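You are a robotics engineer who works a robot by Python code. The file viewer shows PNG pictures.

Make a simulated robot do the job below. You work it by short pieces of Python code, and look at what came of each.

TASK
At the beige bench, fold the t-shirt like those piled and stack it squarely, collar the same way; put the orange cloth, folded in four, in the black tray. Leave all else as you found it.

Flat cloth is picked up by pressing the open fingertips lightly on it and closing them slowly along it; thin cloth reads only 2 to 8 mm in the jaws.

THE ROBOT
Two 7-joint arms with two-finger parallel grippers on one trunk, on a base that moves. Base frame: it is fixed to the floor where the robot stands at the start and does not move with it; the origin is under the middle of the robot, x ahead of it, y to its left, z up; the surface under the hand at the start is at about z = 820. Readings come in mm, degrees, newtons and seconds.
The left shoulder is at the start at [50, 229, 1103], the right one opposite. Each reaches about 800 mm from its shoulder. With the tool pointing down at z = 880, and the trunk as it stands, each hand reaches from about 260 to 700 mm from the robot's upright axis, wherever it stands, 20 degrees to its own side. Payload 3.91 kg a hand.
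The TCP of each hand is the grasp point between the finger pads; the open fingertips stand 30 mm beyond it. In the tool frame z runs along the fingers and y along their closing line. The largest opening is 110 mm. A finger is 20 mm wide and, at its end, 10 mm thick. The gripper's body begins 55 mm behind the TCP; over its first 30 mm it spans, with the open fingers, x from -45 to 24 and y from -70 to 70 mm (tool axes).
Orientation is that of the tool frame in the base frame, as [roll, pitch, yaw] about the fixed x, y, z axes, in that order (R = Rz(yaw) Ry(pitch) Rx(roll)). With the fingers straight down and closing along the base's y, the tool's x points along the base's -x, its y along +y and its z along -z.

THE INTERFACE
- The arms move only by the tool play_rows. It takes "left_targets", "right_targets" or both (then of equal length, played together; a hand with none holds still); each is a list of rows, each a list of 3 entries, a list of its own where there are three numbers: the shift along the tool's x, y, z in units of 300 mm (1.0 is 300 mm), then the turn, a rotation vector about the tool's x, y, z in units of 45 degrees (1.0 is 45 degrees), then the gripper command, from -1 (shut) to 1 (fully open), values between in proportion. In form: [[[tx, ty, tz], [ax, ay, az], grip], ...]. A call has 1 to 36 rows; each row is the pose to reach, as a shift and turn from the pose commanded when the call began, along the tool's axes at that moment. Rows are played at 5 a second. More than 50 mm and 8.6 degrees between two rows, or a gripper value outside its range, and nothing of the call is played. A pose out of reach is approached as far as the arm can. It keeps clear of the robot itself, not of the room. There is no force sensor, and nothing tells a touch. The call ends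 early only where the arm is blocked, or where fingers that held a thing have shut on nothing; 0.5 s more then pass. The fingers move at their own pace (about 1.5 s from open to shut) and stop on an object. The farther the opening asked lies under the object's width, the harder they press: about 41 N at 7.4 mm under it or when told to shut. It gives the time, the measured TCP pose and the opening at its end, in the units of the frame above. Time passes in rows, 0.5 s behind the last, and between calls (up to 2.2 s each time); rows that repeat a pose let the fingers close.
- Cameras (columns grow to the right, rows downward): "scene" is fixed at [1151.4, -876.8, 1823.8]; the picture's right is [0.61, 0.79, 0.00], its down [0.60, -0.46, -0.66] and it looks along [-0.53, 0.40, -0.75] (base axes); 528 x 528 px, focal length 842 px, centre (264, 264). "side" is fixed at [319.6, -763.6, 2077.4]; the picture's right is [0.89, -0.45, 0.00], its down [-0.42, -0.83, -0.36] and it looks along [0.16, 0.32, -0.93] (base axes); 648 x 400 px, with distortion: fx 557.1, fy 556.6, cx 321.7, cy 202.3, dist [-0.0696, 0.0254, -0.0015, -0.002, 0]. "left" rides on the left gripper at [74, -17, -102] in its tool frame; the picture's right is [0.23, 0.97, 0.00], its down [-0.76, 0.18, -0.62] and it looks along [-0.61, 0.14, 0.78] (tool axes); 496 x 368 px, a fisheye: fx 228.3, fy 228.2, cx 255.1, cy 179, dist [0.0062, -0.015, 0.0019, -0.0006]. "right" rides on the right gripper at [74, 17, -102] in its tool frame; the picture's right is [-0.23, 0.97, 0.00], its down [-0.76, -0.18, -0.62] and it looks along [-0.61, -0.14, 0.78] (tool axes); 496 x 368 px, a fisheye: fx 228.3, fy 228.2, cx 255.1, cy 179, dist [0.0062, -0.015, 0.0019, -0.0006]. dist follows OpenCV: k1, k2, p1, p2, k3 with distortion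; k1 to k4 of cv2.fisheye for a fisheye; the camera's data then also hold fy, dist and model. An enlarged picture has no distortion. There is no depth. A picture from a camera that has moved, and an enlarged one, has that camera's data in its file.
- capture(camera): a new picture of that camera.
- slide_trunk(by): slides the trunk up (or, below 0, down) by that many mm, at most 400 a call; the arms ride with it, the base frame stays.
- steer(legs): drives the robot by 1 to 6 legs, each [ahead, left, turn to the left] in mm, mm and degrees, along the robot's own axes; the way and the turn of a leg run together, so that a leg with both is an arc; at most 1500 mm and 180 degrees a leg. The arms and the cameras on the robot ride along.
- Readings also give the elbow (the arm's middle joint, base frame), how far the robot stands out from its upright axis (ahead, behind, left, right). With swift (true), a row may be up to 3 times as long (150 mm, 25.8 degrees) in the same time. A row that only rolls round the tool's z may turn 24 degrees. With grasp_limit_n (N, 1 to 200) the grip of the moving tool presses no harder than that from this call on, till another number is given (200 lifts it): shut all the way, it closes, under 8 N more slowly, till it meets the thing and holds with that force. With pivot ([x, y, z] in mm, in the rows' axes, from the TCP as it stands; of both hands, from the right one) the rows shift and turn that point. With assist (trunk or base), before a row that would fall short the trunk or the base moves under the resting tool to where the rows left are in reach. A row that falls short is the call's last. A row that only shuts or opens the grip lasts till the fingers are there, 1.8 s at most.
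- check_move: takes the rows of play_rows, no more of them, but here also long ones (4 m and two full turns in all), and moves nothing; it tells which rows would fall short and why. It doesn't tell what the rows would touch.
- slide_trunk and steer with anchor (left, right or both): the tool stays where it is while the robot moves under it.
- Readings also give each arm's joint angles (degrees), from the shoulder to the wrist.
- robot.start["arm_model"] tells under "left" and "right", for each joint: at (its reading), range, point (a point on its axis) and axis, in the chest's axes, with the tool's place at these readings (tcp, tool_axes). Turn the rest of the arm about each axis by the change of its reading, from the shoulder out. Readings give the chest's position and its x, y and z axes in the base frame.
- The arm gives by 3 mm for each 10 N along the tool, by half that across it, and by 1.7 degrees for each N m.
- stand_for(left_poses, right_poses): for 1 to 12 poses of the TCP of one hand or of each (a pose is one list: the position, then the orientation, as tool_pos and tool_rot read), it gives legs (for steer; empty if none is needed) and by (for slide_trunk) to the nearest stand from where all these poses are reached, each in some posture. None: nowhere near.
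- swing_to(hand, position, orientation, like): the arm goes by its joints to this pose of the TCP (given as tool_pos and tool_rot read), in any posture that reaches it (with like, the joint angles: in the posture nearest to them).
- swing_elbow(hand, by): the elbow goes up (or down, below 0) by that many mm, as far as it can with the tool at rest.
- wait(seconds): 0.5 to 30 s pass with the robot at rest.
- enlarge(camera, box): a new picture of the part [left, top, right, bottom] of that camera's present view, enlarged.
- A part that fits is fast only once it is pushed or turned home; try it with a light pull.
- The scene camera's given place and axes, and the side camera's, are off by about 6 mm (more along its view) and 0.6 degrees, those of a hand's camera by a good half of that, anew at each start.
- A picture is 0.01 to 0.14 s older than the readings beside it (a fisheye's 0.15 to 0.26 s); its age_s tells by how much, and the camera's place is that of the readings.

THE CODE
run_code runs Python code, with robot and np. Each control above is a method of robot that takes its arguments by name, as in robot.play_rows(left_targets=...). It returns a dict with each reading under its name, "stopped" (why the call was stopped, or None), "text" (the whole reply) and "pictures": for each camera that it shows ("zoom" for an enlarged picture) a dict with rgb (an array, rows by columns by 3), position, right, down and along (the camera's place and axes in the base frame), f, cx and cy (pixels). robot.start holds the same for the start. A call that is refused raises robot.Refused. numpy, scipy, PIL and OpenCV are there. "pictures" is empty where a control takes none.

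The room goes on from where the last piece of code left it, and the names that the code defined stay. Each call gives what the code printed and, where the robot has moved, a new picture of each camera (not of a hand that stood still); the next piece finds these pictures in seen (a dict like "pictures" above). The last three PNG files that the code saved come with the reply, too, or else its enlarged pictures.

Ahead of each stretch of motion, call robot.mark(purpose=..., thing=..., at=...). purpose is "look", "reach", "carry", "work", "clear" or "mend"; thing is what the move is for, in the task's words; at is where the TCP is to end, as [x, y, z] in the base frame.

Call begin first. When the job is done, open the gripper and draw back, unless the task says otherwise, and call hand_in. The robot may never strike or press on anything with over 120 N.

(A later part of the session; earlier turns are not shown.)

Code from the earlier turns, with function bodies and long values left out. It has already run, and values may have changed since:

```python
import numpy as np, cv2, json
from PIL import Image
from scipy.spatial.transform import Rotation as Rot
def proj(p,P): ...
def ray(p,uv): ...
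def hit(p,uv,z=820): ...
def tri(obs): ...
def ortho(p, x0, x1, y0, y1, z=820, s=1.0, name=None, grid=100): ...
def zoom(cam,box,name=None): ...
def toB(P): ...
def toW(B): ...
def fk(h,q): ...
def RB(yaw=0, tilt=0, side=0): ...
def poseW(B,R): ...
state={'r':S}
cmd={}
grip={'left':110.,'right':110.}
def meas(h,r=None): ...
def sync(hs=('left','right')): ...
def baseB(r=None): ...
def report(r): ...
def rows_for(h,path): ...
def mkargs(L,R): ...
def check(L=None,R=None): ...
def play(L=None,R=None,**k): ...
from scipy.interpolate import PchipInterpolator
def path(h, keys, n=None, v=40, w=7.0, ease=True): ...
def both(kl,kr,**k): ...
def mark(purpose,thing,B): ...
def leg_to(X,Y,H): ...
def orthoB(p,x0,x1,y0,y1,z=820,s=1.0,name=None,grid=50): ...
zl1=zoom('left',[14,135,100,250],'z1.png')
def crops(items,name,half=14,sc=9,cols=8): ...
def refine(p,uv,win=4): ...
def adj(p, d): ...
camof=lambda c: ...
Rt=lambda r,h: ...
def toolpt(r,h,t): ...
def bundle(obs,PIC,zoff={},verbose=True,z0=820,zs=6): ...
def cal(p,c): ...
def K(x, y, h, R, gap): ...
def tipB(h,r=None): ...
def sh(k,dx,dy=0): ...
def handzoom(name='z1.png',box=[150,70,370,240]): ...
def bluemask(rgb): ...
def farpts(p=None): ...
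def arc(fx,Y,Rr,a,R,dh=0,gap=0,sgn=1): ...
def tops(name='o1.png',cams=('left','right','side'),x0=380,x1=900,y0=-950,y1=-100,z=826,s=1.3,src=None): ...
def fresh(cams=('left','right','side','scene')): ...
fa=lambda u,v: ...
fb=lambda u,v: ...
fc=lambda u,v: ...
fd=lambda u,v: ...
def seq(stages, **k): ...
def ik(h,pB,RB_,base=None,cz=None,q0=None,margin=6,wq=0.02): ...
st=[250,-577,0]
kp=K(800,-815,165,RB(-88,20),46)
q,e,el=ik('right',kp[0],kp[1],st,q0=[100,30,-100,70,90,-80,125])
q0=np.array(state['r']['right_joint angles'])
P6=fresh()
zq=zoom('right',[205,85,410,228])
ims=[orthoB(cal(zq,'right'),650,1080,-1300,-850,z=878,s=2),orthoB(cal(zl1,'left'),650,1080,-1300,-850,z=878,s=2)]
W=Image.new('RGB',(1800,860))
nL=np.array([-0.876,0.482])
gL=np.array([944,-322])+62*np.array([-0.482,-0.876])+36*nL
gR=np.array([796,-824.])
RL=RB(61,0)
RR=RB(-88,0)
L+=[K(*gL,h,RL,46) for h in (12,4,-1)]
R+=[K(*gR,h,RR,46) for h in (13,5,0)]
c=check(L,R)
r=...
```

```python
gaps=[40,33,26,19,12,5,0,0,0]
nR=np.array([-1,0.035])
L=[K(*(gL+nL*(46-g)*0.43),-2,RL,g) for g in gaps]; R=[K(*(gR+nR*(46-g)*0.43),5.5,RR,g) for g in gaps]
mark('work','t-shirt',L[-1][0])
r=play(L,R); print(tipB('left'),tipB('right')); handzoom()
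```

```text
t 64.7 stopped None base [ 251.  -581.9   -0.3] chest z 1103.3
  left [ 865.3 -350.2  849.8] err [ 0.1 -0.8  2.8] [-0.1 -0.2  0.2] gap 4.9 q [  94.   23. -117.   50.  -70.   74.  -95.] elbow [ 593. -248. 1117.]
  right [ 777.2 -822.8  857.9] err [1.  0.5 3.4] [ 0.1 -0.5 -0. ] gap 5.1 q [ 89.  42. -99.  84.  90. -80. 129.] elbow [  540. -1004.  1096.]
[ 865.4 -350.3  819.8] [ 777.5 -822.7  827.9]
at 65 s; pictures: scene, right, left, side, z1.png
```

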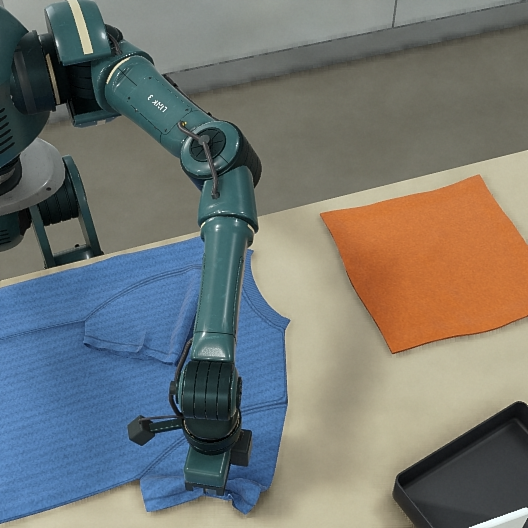

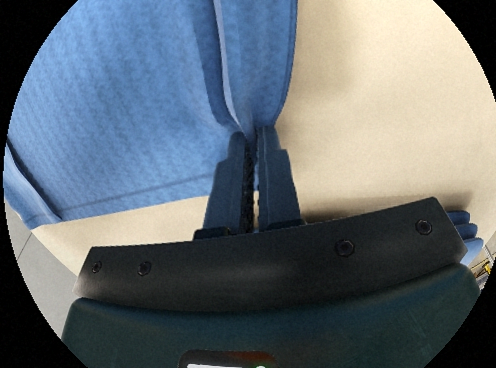

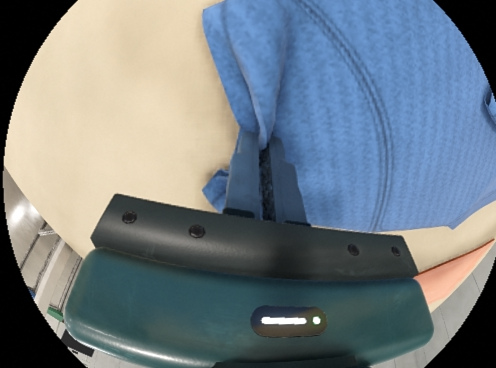

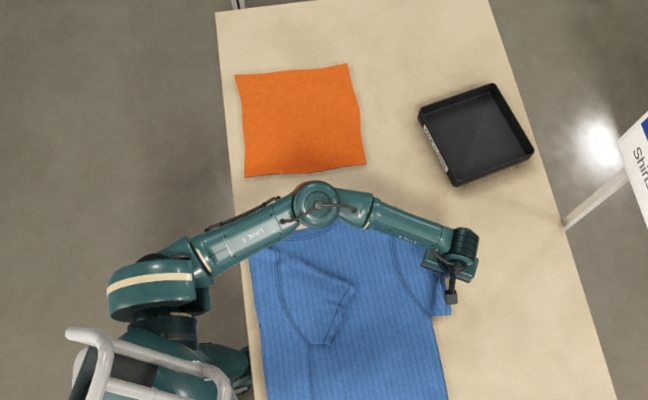

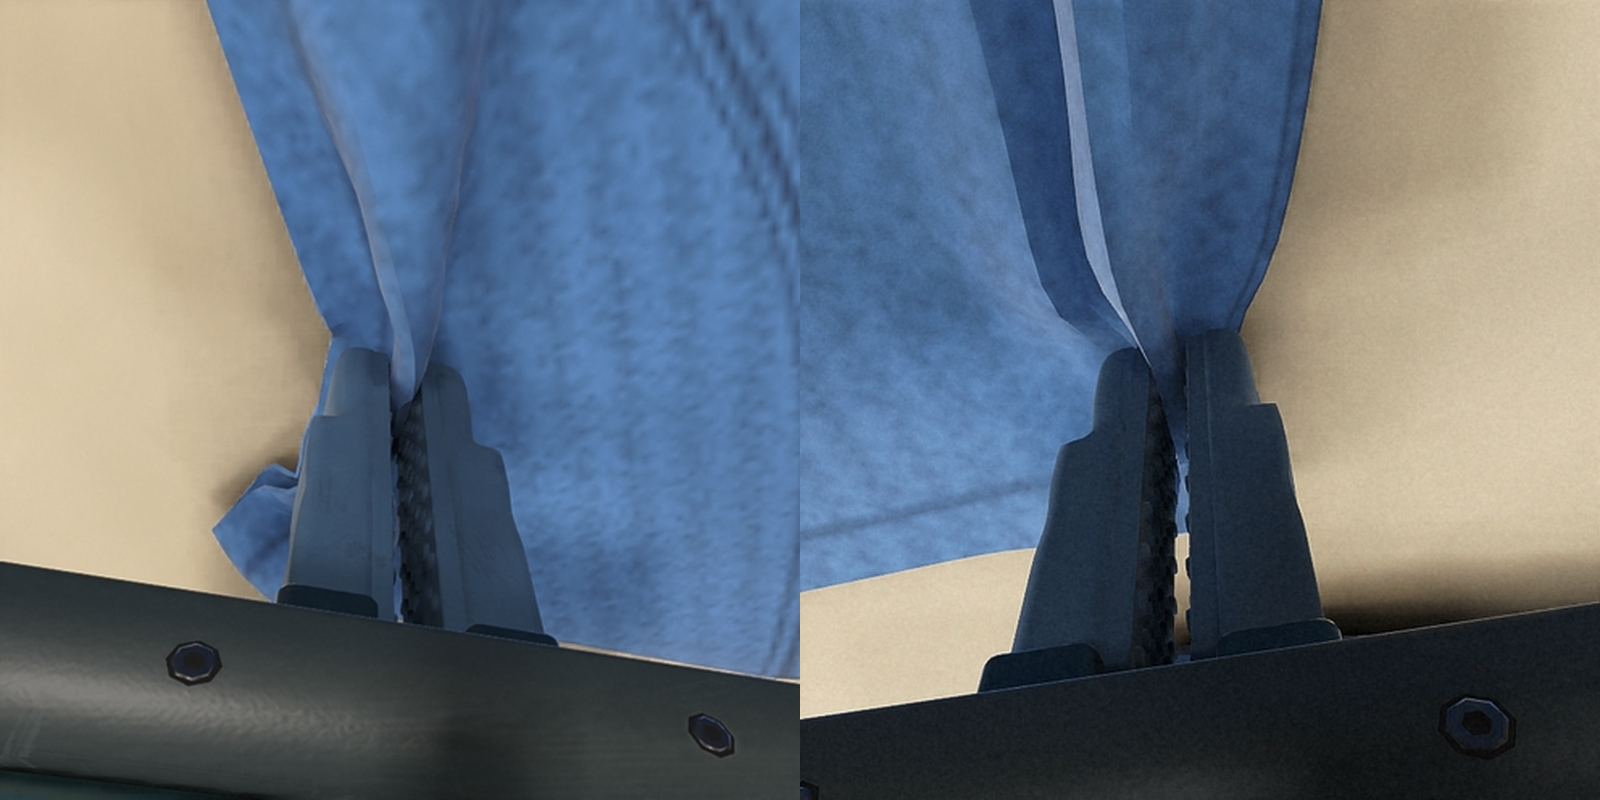

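```python
def RT(yaw,tilt=0,d=0):
    # hand turned by yaw, then leaned so that the fingertips point by tilt toward bench direction d (0 = ahead)
    ax=np.array([np.sin(np.radians(d)),-np.cos(np.radians(d)),0])
    return Rot.from_rotvec(ax*np.radians(tilt)).as_matrix()@RB(yaw,0)
print(RT(90,20,0)[:,2])
kl=[K(856,-350,24,RT(63),0),K(815,-351,50,RT(72,4),0),K(745,-353,62,RT(88,6),0),K(665,-356,60,RT(104,6),0),K(610,-358,52,RT(114,4),0),K(585,-359,46,RT(118,2),0)]
kr=[K(777,-823,16,RT(-88),0),K(773,-823,27,RT(-88,3),0),K(760,-823,38,RT(-88,8),0),K(737,-824,44,RT(-88,14),0),K(714,-824,43,RT(-88,19),0),K(704,-825,41,RT(-88,20),0)]
def both_sync(kl,kr,v=24,w=5.5,n=None):
    # both hands pass their keys at the same rows
    Ks={h:[(cmd[h][0],cmd[h][1],grip[h])]+list(k) for h,k in(('left',kl),('right',kr))}
    V={h:np.array([np.r_[k[0],np.degrees(Rot.from_matrix(k[1]@Ks[h][0][1].T).as_rotvec()),k[2]] for k in Ks[h]]) for h in Ks}
    d=np.max([np.maximum(np.linalg.norm(np.diff(V[h][:,:3],axis=0),axis=1)/v,np.linalg.norm(np.diff(V[h][:,3:6],axis=0),axis=1)/w) for h in V],axis=0)
    d=np.maximum(d,0.3); s=np.r_[0,np.cumsum(d)]; n=n or max(2,int(np.ceil(s[-1]*1.25)))
    t=np.linspace(0,1,n+1); t=0.55*t+0.45*(3*t**2-2*t**3)
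    return [[(x[:3],Rot.from_rotvec(np.radians(x[3:6])).as_matrix()@Ks[h][0][1],x[6]) for x in PchipInterpolator(s,V[h])(t*s[-1])[1:]] for h in('left','right')]
L,R=both_sync(kl,kr); print(len(L)); c=check(L,R)
def quad(name='o1.png',x0=400,x1=900,y0=-950,y1=-100,z=826,s=1.1):
    Q=fresh(('side','scene')); Q['left']=zoom('left',[0,0,496,368]); Q['right']=zoom('right',[0,0,496,368])
    ims=[orthoB(cal(Q[c],c),x0,x1,y0,y1,z=z,s=s) for c in('side','scene','left','right')]
    W=Image.new('RGB',(ims[0].width*2,ims[0].height*2))
    for i,m in enumerate(ims): W.paste(m,((i%2)*m.width,(i//2)*m.height))
    W.save(name); return Q
if 'every row' in c['text']:
    mark('work','t-shirt',K(560,-359,35,RT(118),0)[0])
    r=play(L,R); Q=quad()
```

```text
[ 0.3  0.  -0.9]
17
every row is in reach
t 68.6 stopped None base [ 251.  -581.9   -0.3] chest z 1103.4
  left [ 583.7 -359.5  895.4] err [-0.3 -0.5 -0. ] [ 0.3  0.1 -0.1] gap 4.7 q [ 116.   59. -123.  133.  -90.   73.    9.] elbow [ 463.  -95. 1169.]
  right [ 693.9 -824.4  891.7] err [ 0.1  0.6 -0. ] [ 0.2 -0.  -0.3] gap 3.6 q [  93.   62. -100.  122.   69.  -73.  152.] elbow [  463. -1073.  1109.]
at 70 s; pictures: scene, right, left, side, o1.png
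```

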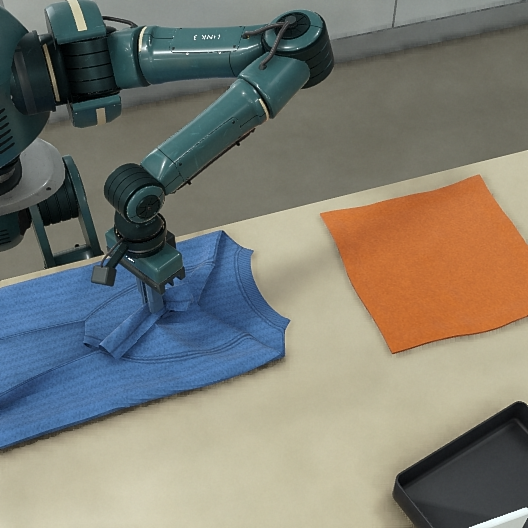

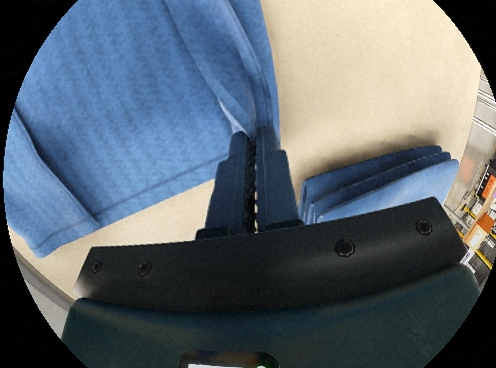

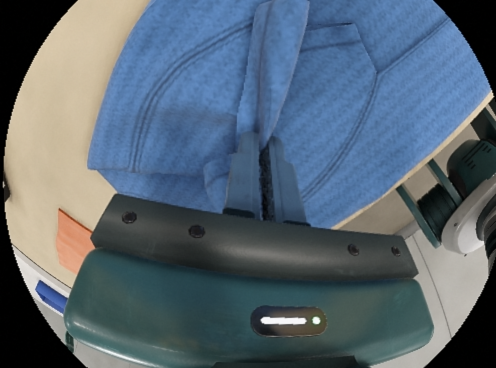

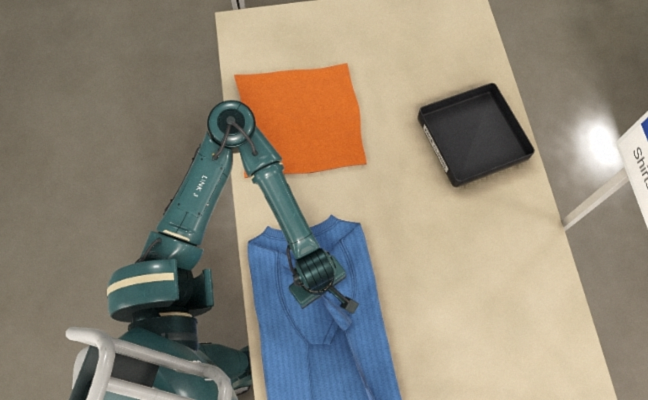

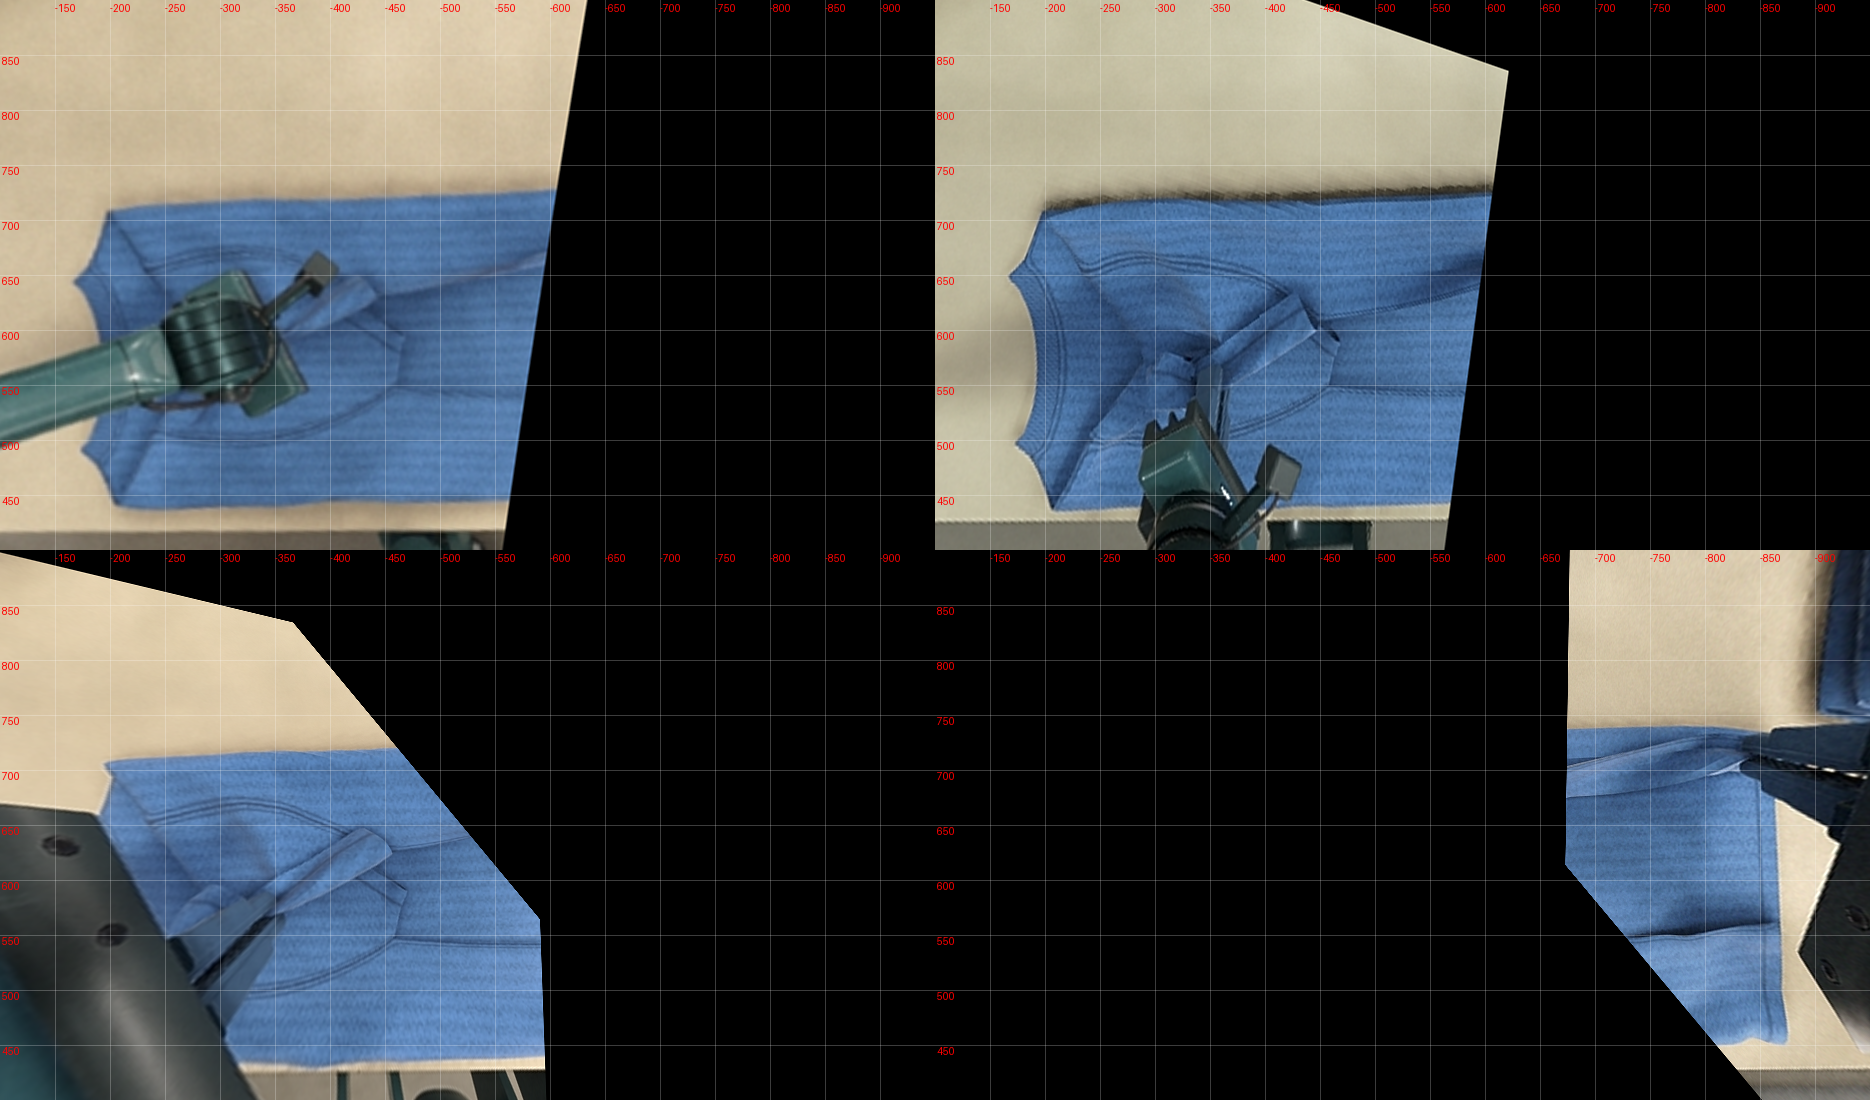

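```python
kl=[K(573,-359,41,RT(118,1),0),K(565,-359,33,RT(118,0),0)]
kr=[K(686,-825,39,RT(-88,20),0),K(672,-826,32,RT(-88,16),0)]
L,R=both_sync(kl,kr,v=12)
L+=[K(565,-359,31,RT(118,-2),20),K(568,-357,30,RT(118,-5),42),K(572,-355,29,RT(118,-8),62),K(575,-353,28,RT(118,-10),70)]
R+=[K(672,-826,30,RT(-88,12),20),K(674,-826,28,RT(-88,6),42),K(677,-826,27,RT(-88,0),62),K(680,-826,26,RT(-88,-6),70)]
c=check(L,R)
if 'every row' in c['text']:
    r=play(L,R); Q=quad(); handzoom('z1.png',[130,20,390,250])
```

```text
every row is in reach
t 72.5 stopped None base [ 251.  -581.9   -0.3] chest z 1103.9
  left [ 580.1 -353.3  884.9] err [-0.1 -0.3  0.7] [-0.2  0.2 -0.1] gap 69.7 q [ 112.   57. -122.  125.  -78.   77.    0.] elbow [ 476. -102. 1162.]
  right [ 682.8 -825.4  879.1] err [-0.3  0.6 -0.5] [-0.1 -0.1 -0.1] gap 70.1 q [  93.   53. -100.  104.   94.  -86.  139.] elbow [  501. -1044.  1110.]
at 72 s; pictures: scene, right, left, side, o1.png, z1.png
```

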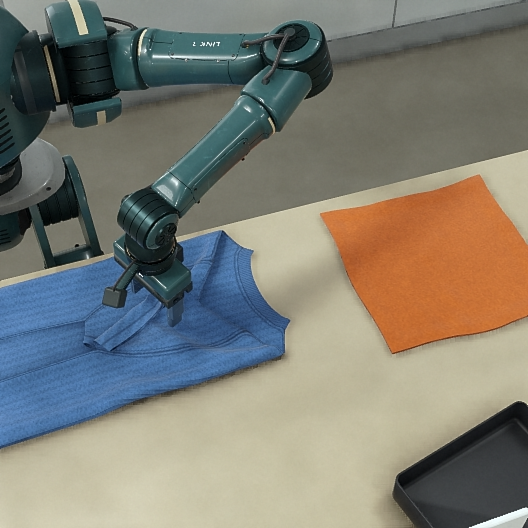

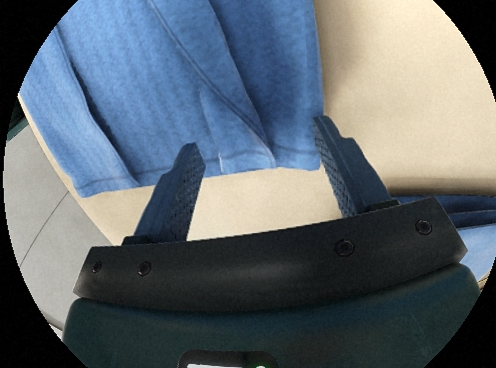

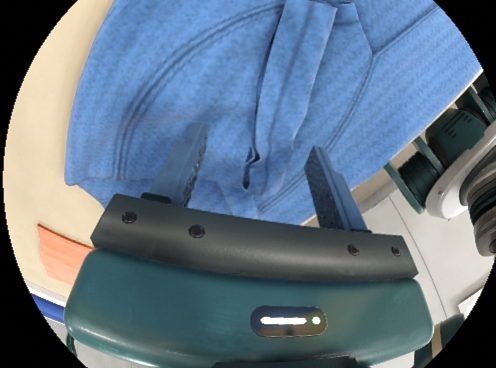

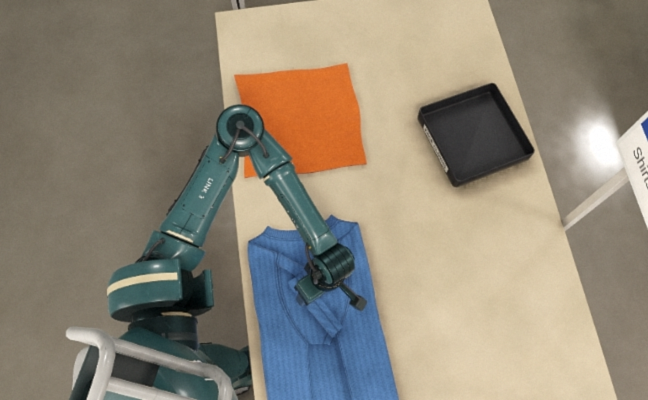

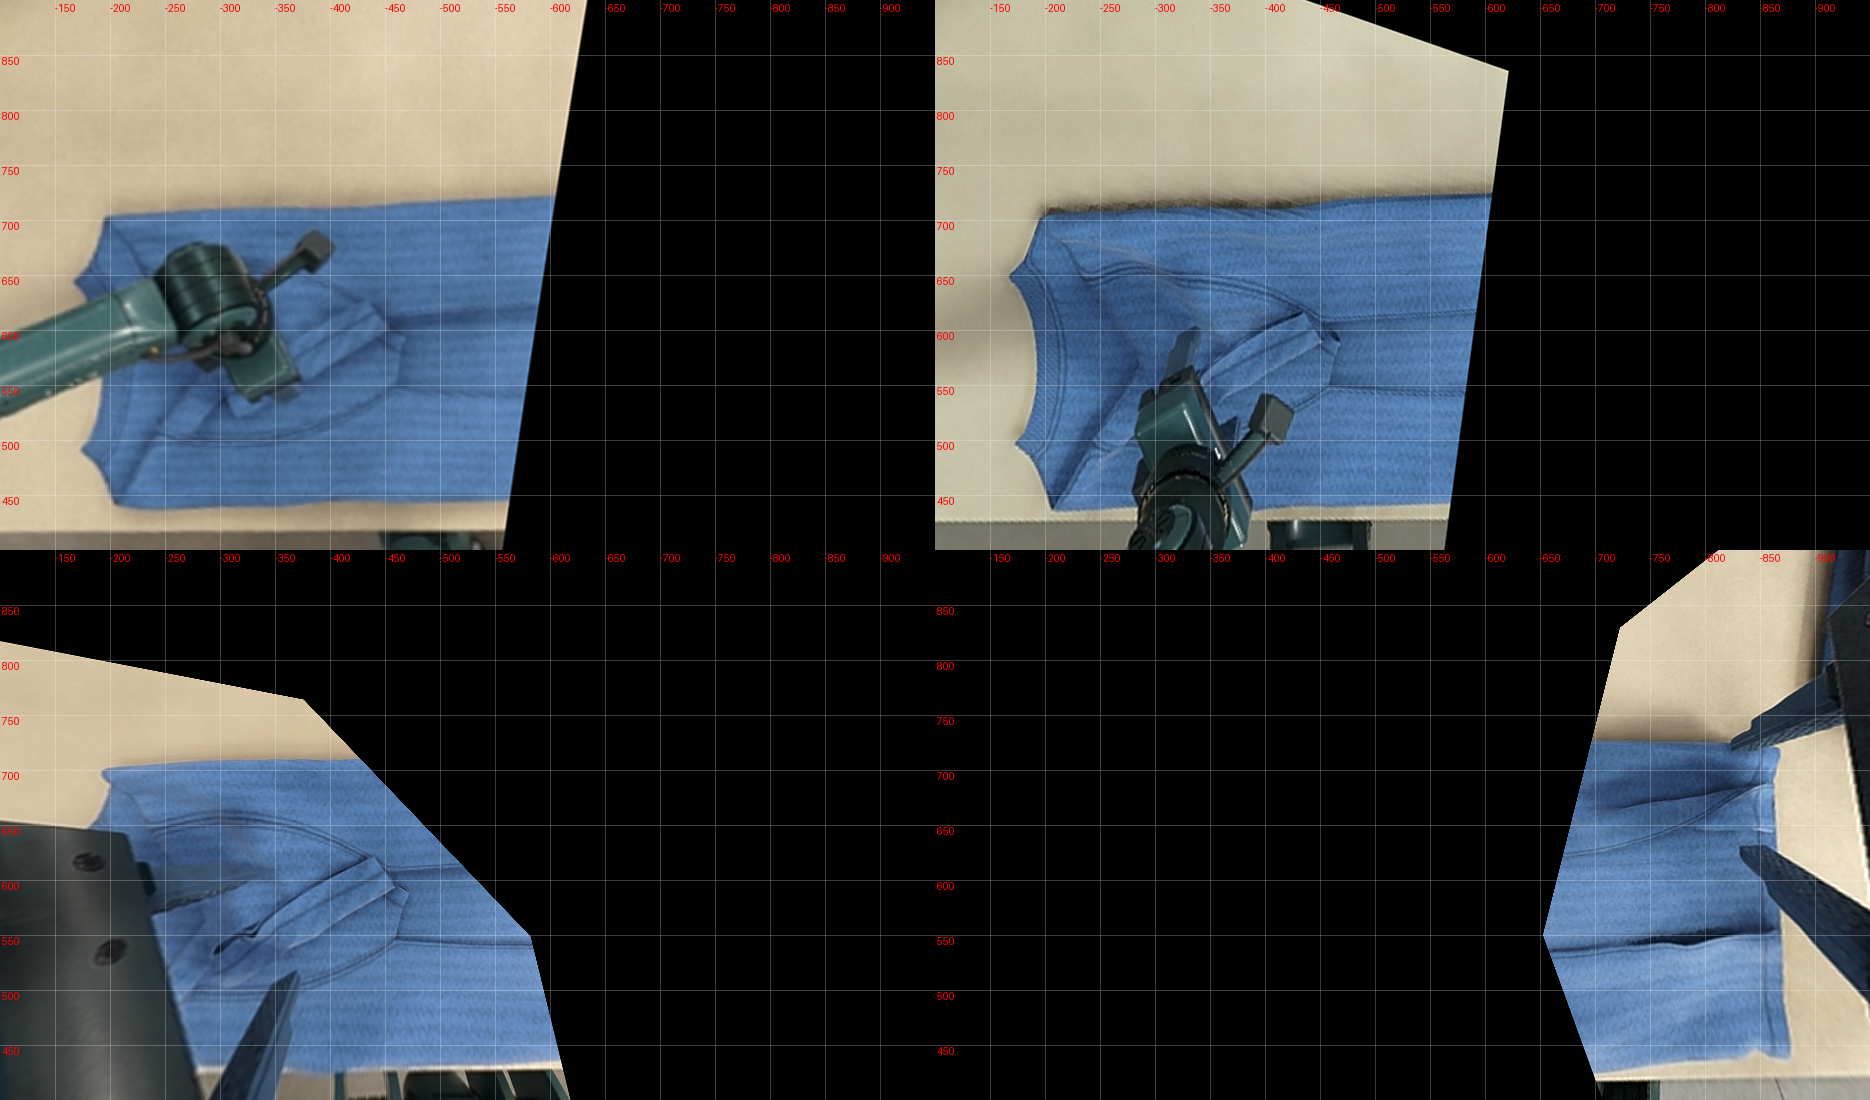

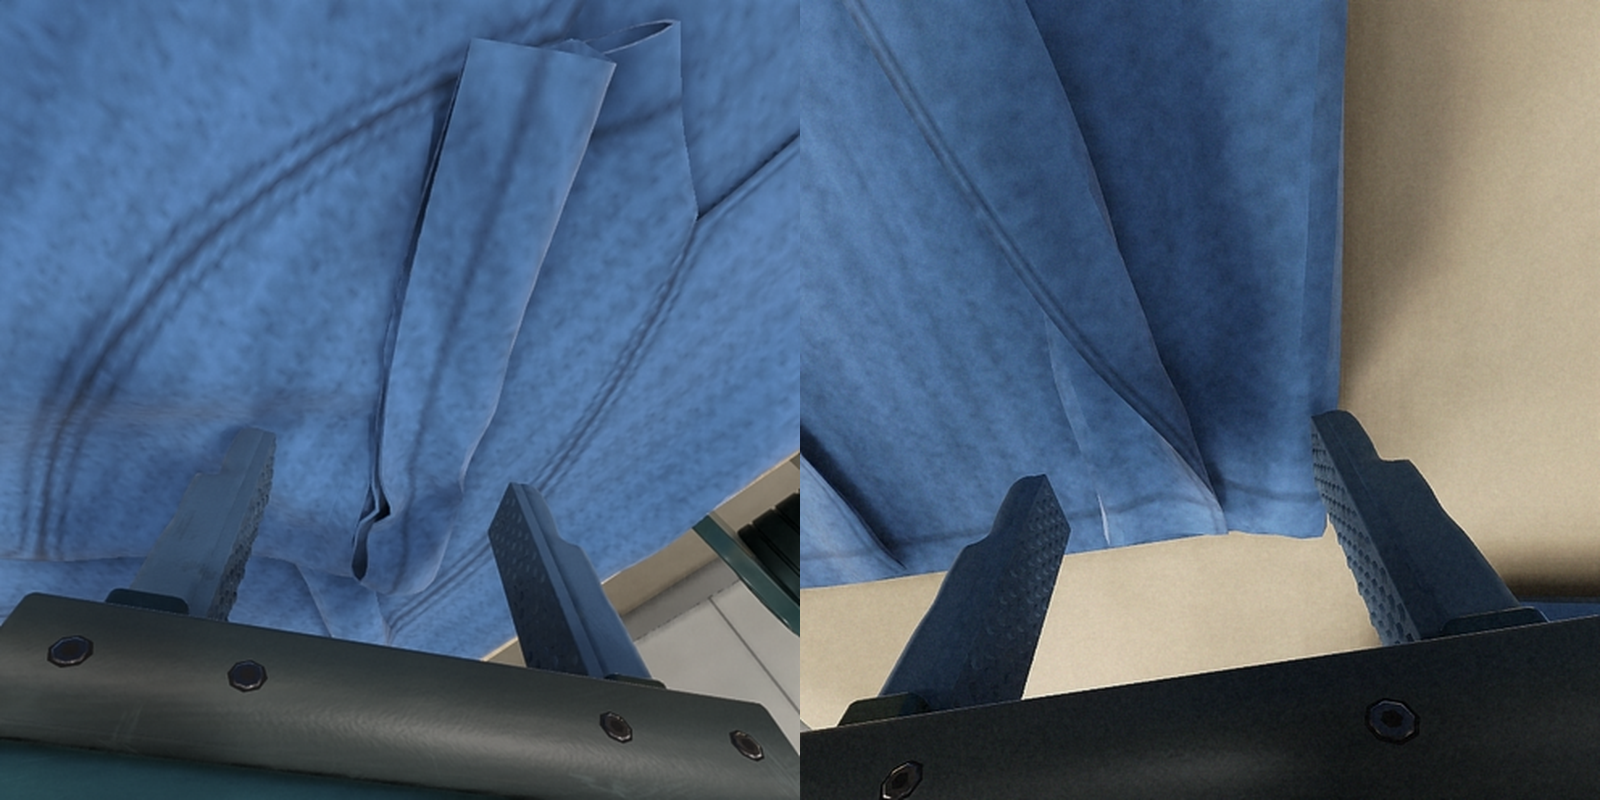

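```python
kl=[K(572,-353,17,RT(118,-18,28),70),K(545,-366,15,RT(118,-25,28),70),K(505,-386,15,RT(118,-31,28),70),K(468,-404,16,RT(118,-35,28),70),K(480,-425,55,RT(108,-30,28),62),K(560,-480,115,RT(75,-8,28),50)]
kr=[K(672,-826,20,RT(-88,-15),70),K(640,-828,17,RT(-88,-22),70),K(600,-830,17,RT(-88,-27),70),K(560,-832,17,RT(-88,-30),70),K(552,-836,55,RT(-80,-25),62),K(575,-850,115,RT(-45,-5),50)]
L,R=both_sync(kl,kr,v=22,w=6.5); print(len(L)); c=check(L,R)
if 'every row' in c['text']:
    mark('work','t-shirt',kl[3][0])
    r=play(L,R); Q=quad()
```

```text
19
every row is in reach
t 76.7 stopped None base [ 251.  -581.9   -0.3] chest z 1103.0
  left [ 563.4 -478.3  967.9] err [-0.3 -0.3 -0.2] [ 0.   0.2 -0.1] gap 50.1 q [ 115.   38. -106.  126.  -66.   76.  -23.] elbow [ 534. -174. 1207.]
  right [ 577.8 -849.4  965.6] err [ 0.2  0.6 -1. ] [ 0.3 -0.1 -0.2] gap 51.4 q [101.  70. -91. 128. 103. -97. 104.] elbow [  419. -1094.  1126.]
at 77 s; pictures: scene, right, left, side, o1.png
```

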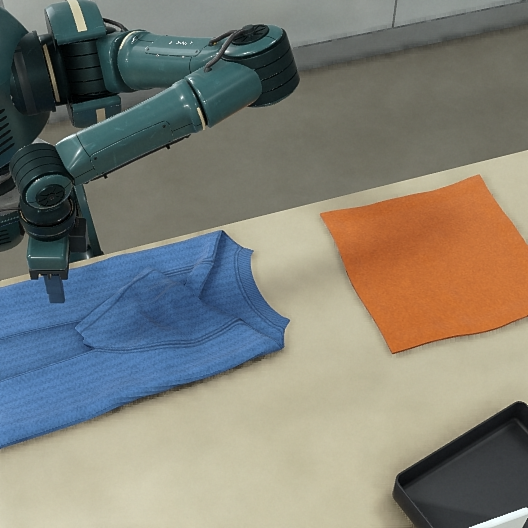

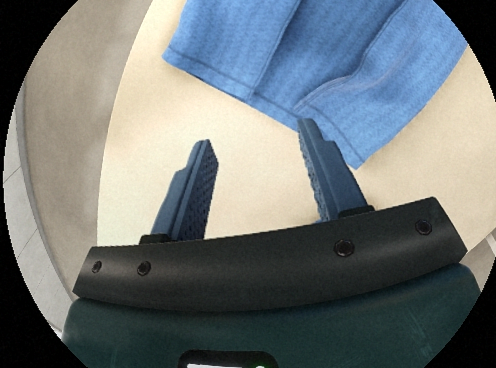

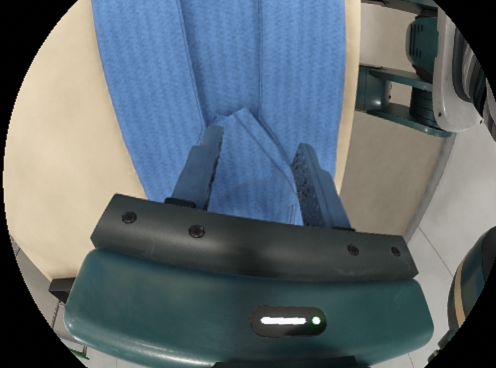

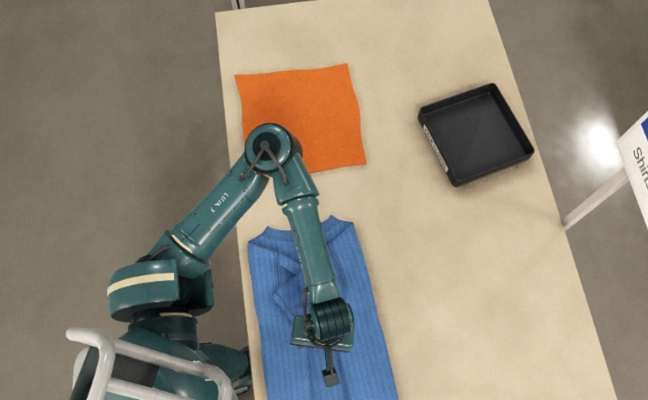

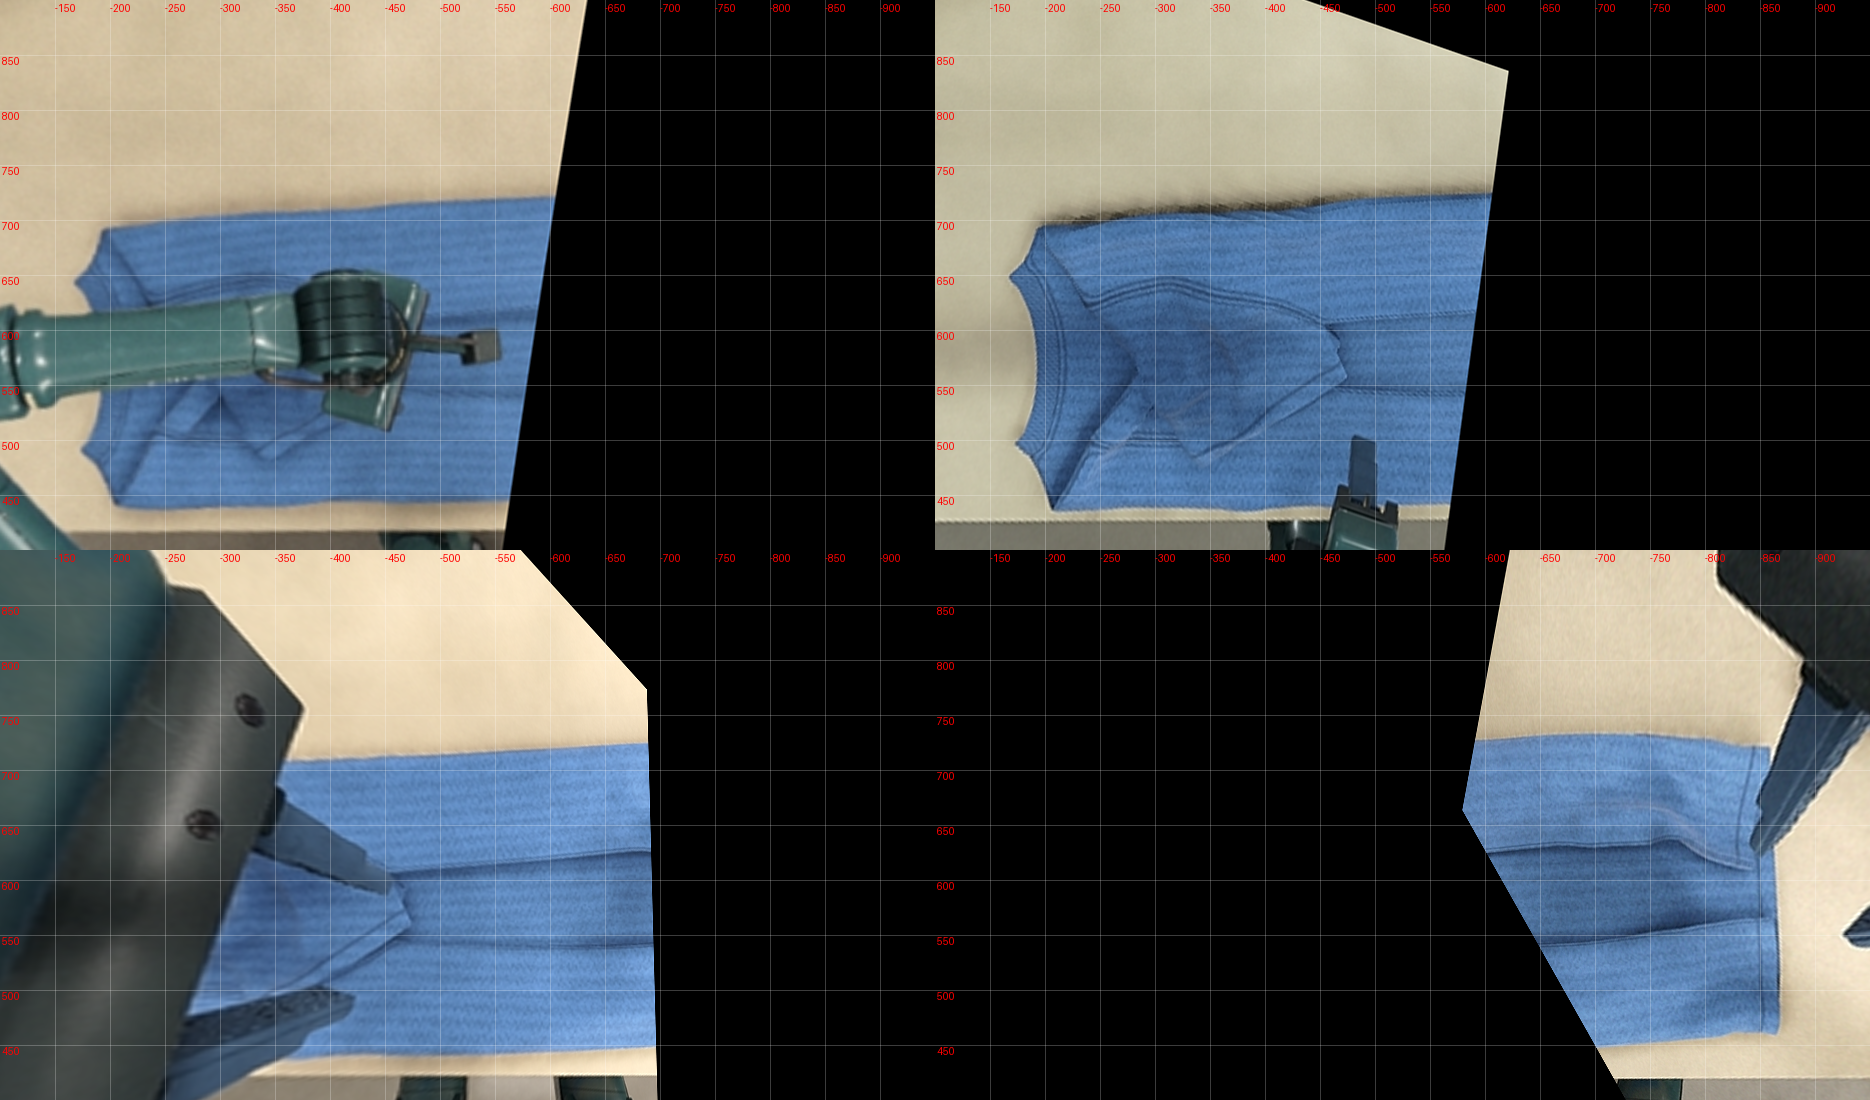

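```python
gL=np.array([686,-818.]); gR=np.array([496,-824.])
def chk_at(st,L,R):
    b=baseB(); Rz=Rot.from_euler('z',b[2]-st[2],degrees=True).as_matrix()
    f=lambda k:(Rz@(k[0]-np.array([st[0],st[1],0]))+np.array([b[0],b[1],0]),Rz@k[1],k[2])
    return check([f(k) for k in L] if L else None,[f(k) for k in R] if R else None)
b=baseB()
def sh0(k,st): return k
st=[170,-700,0]
chk_at(st,[K(600,-700,110,RB(30),56),K(*gL,40,RB(2),56),K(*gL,0,RB(2),56),K(686,-790,60,RB(2),0),K(684,-620,80,RT(2,15,-90),0)],[K(490,-900,110,RB(-20),56),K(*gR,40,RB(2),56),K(*gR,0,RB(2),56),K(496,-796,60,RB(2),0),K(494,-626,80,RT(2,15,-90),0)])
st2=[170,-400,0]
chk_at(st2,[K(680,-320,80,RT(2,15,-90),0),K(668,-235,40,RT(2,25,-90),0),K(668,-235,25,RT(2,20,90),70),K(666,-130,25,RT(2,25,90),70)],[K(490,-326,80,RT(2,15,-90),0),K(478,-240,40,RT(2,25,-90),0),K(478,-240,25,RT(2,20,90),70),K(476,-135,25,RT(2,25,90),70)])
```

```text
every row is in reach
right hand would fall short: row 2, 3 (row 2: joint 2 at its end (1 is at the shoulder); short by 31.0 mm and 3.0 degrees; the last pose is in reach with the trunk moved by 150.0 mm; with assist the robot looks for a place from which the rows are in reach)
at 77 s; pictures: scene, side
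```

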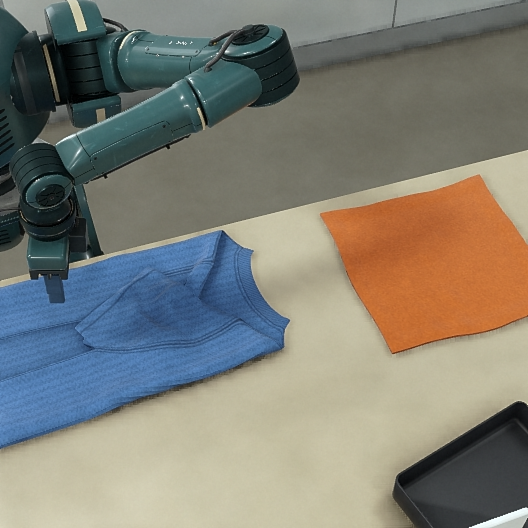

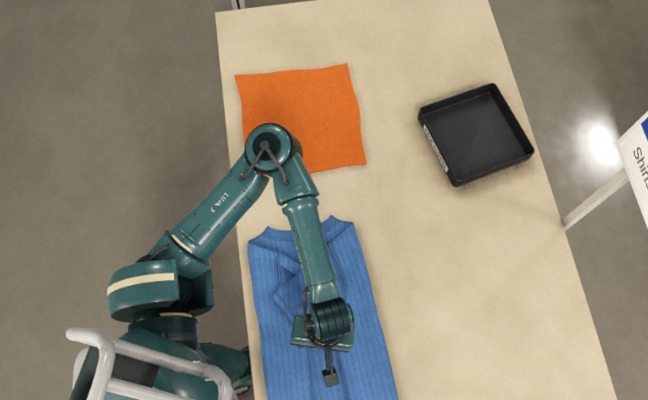

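```python
mark('reach','t-shirt',K(*gL,0,RB(2),56)[0])
r=robot.steer(legs=[leg_to(170,-700,0)]); state['r']=r; sync(); report(r)
L,R=both_sync([K(590,-690,105,RB(38),54),K(670,-795,65,RB(8),56),K(*gL,32,RB(2),56)],[K(492,-905,105,RB(-24),54),K(495,-840,68,RB(-3),56),K(*gR,38,RB(2),56)],v=36,w=7)
c=check(L,R)
if 'every row' in c['text']:
    r=play(L,R); tops(cams=('left','right'),x0=420,x1=780,y0=-980,y1=-680,z=826,s=2.2)
```

```text
t 78.6 stopped None base [ 170.6 -697.     0.2] chest z 1103.3
  left [ 480.6 -594.7  968.3] err [0. 0. 0.] [0. 0. 0.] gap 50.1 q [ 115.   38. -106.  126.  -66.   76.  -23.] elbow [ 450. -290. 1207.]
  right [ 496.8 -966.   965.5] err [0. 0. 0.] [0. 0. 0.] gap 51.4 q [101.  70. -91. 128. 103. -97. 104.] elbow [  340. -1210.  1126.]
every row is in reach
t 82.5 stopped None base [ 170.4 -697.4    0.2] chest z 1102.5
  left [ 685.9 -818.1  881. ] err [-0.1 -0.1  0. ] [-0.1 -0.  -0.1] gap 56.2 q [  92.  -17. -103.   41.  -78.   82. -121.] elbow [ 508. -578. 1107.]
  right [ 497.  -823.8  888. ] err [1.  0.2 1. ] [ 0.  -0.1 -0. ] gap 54.3 q [ 91.  43. -96. 129.  87. -85.  85.] elbow [  459. -1121.  1104.]
at 83 s; pictures: scene, right, left, side, o1.png
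```

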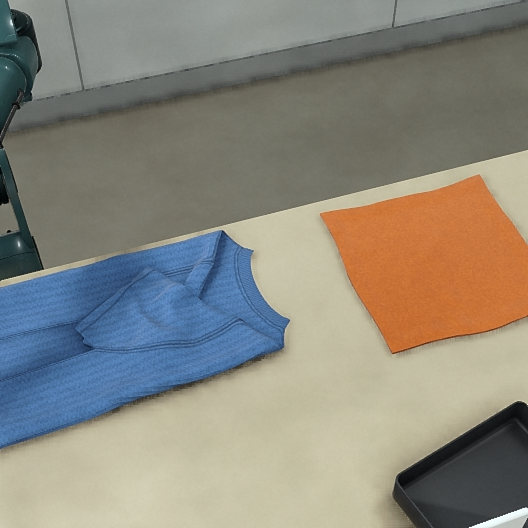

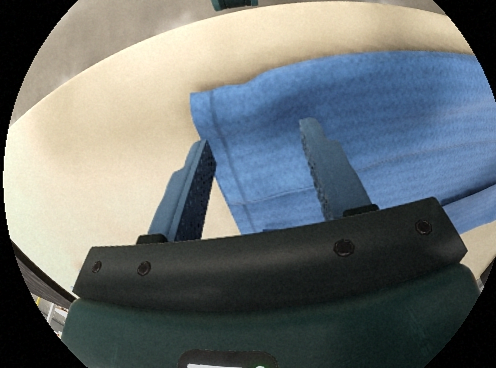

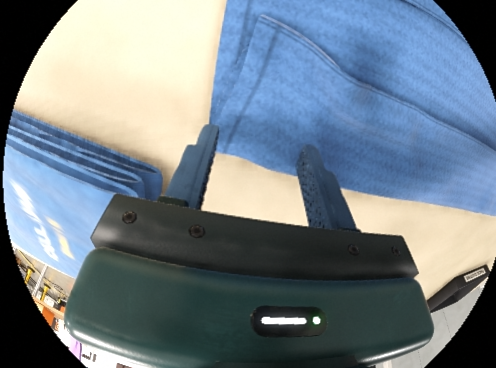

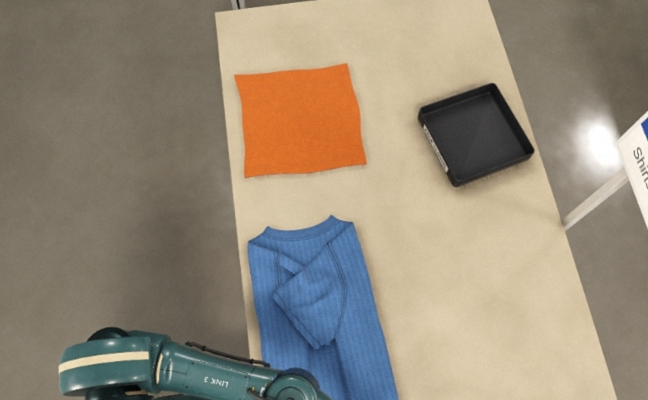

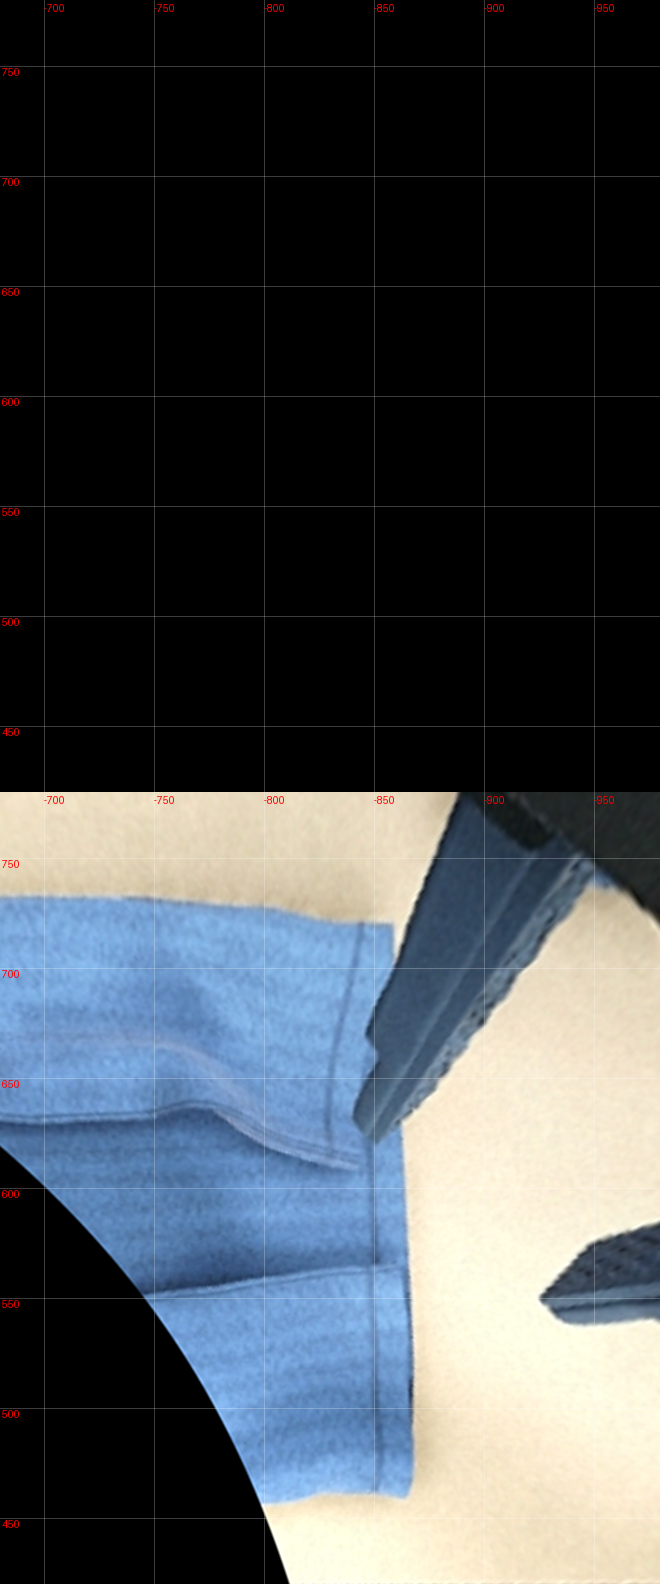

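```python
a=orthoB(cal(seen['left'],'left'),420,780,-940,-700,z=826,s=3); b=orthoB(cal(seen['right'],'right'),420,780,-940,-700,z=833,s=3)
W=Image.new('RGB',(a.width*2,a.height)); W.paste(a,(0,0)); W.paste(b,(a.width,0)); W.save('o1.png')
```

```text
at 83 s; pictures: o1.png
```

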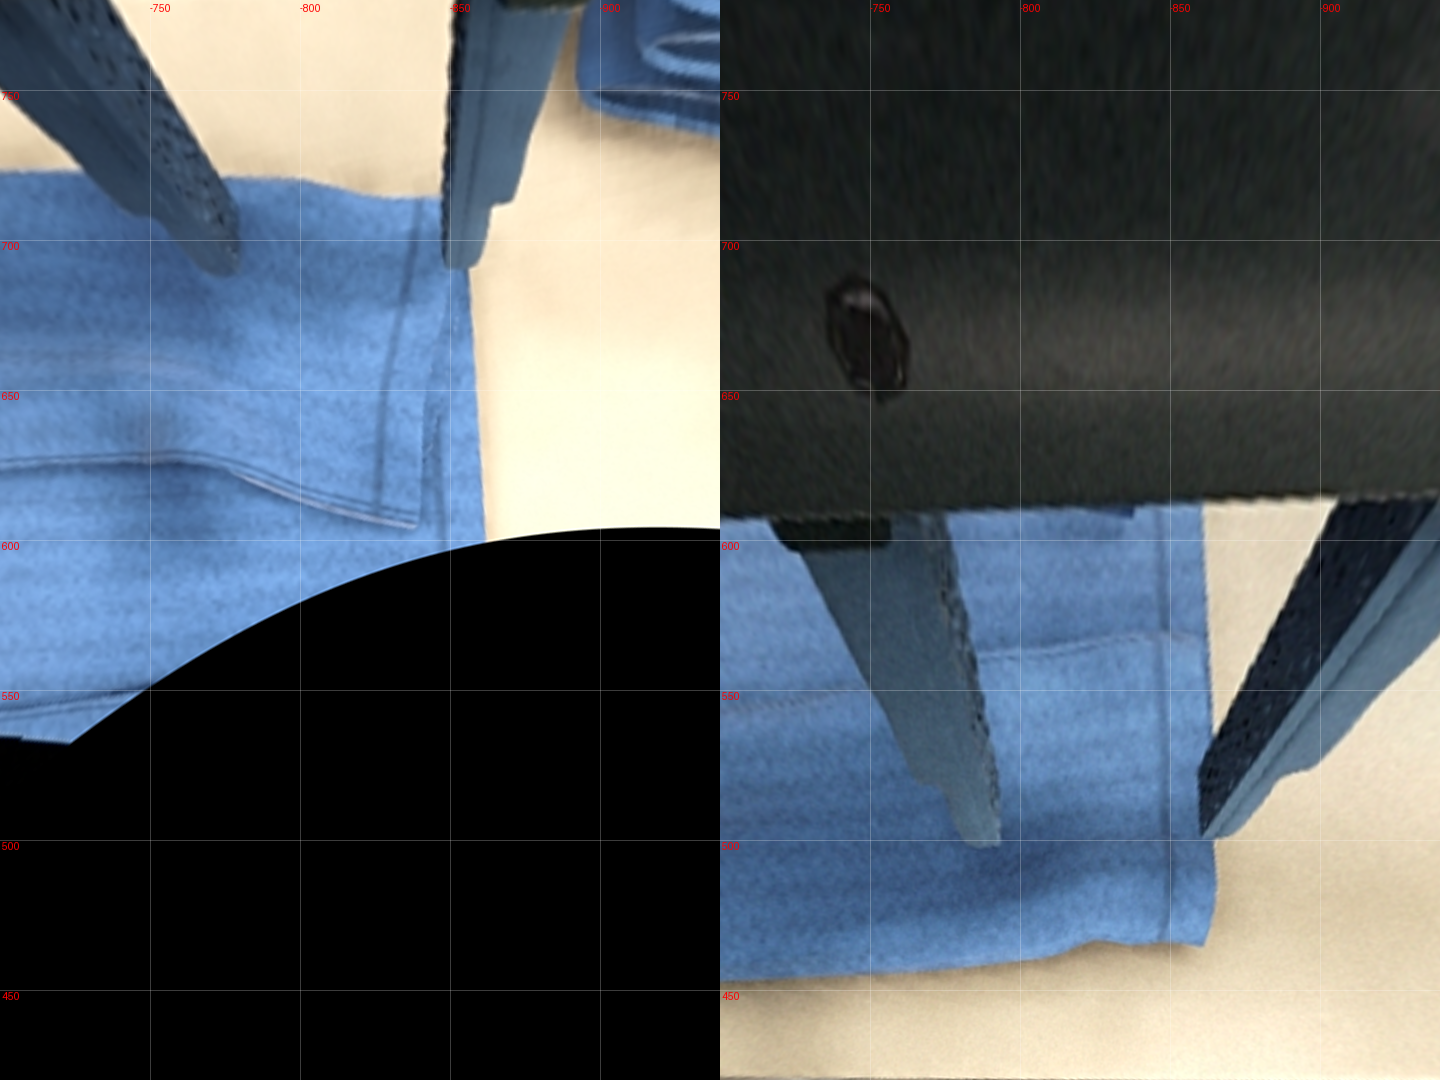

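```python
gL=np.array([683,-812.]); gR=np.array([499,-826.]); R2=RB(2)
L=[K(*gL,h,R2,56) for h in (20,10,4,0,-0.5)]; R=[K(*gR,h,R2,54.3) for h in (27,17,11,7.5,7)]
gaps=[49,42,35,28,21,14,7,0,0,0]; nn=np.array([-0.035,1])
L+=[K(*(gL+nn*(56-g)*0.4),-0.5,R2,g) for g in gaps]; R+=[K(*(gR+nn*(56-g)*0.4),7,R2,g) for g in gaps]
mark('work','t-shirt',L[-1][0])
r=play(L,R); print(tipB('left'),tipB('right')); handzoom()
```

```text
t 85.6 stopped None base [ 170.3 -697.4    0.2] chest z 1102.5
  left [ 682.  -791.9  852.4] err [-0.2 -2.3  3.9] [-0.4  0.1 -0.3] gap 8.2 q [  90.  -11. -105.   50.  -80.   78. -118.] elbow [ 518. -545. 1097.]
  right [ 498.8 -804.5  858.6] err [ 0.6 -0.9  2.6] [-0.1 -0.  -0.1] gap 8.7 q [ 87.  38. -98. 126.  82. -84.  87.] elbow [  474. -1102.  1085.]
[ 682.  -792.1  822.4] [ 498.8 -804.5  828.6]
at 86 s; pictures: scene, right, left, side, z1.png
```

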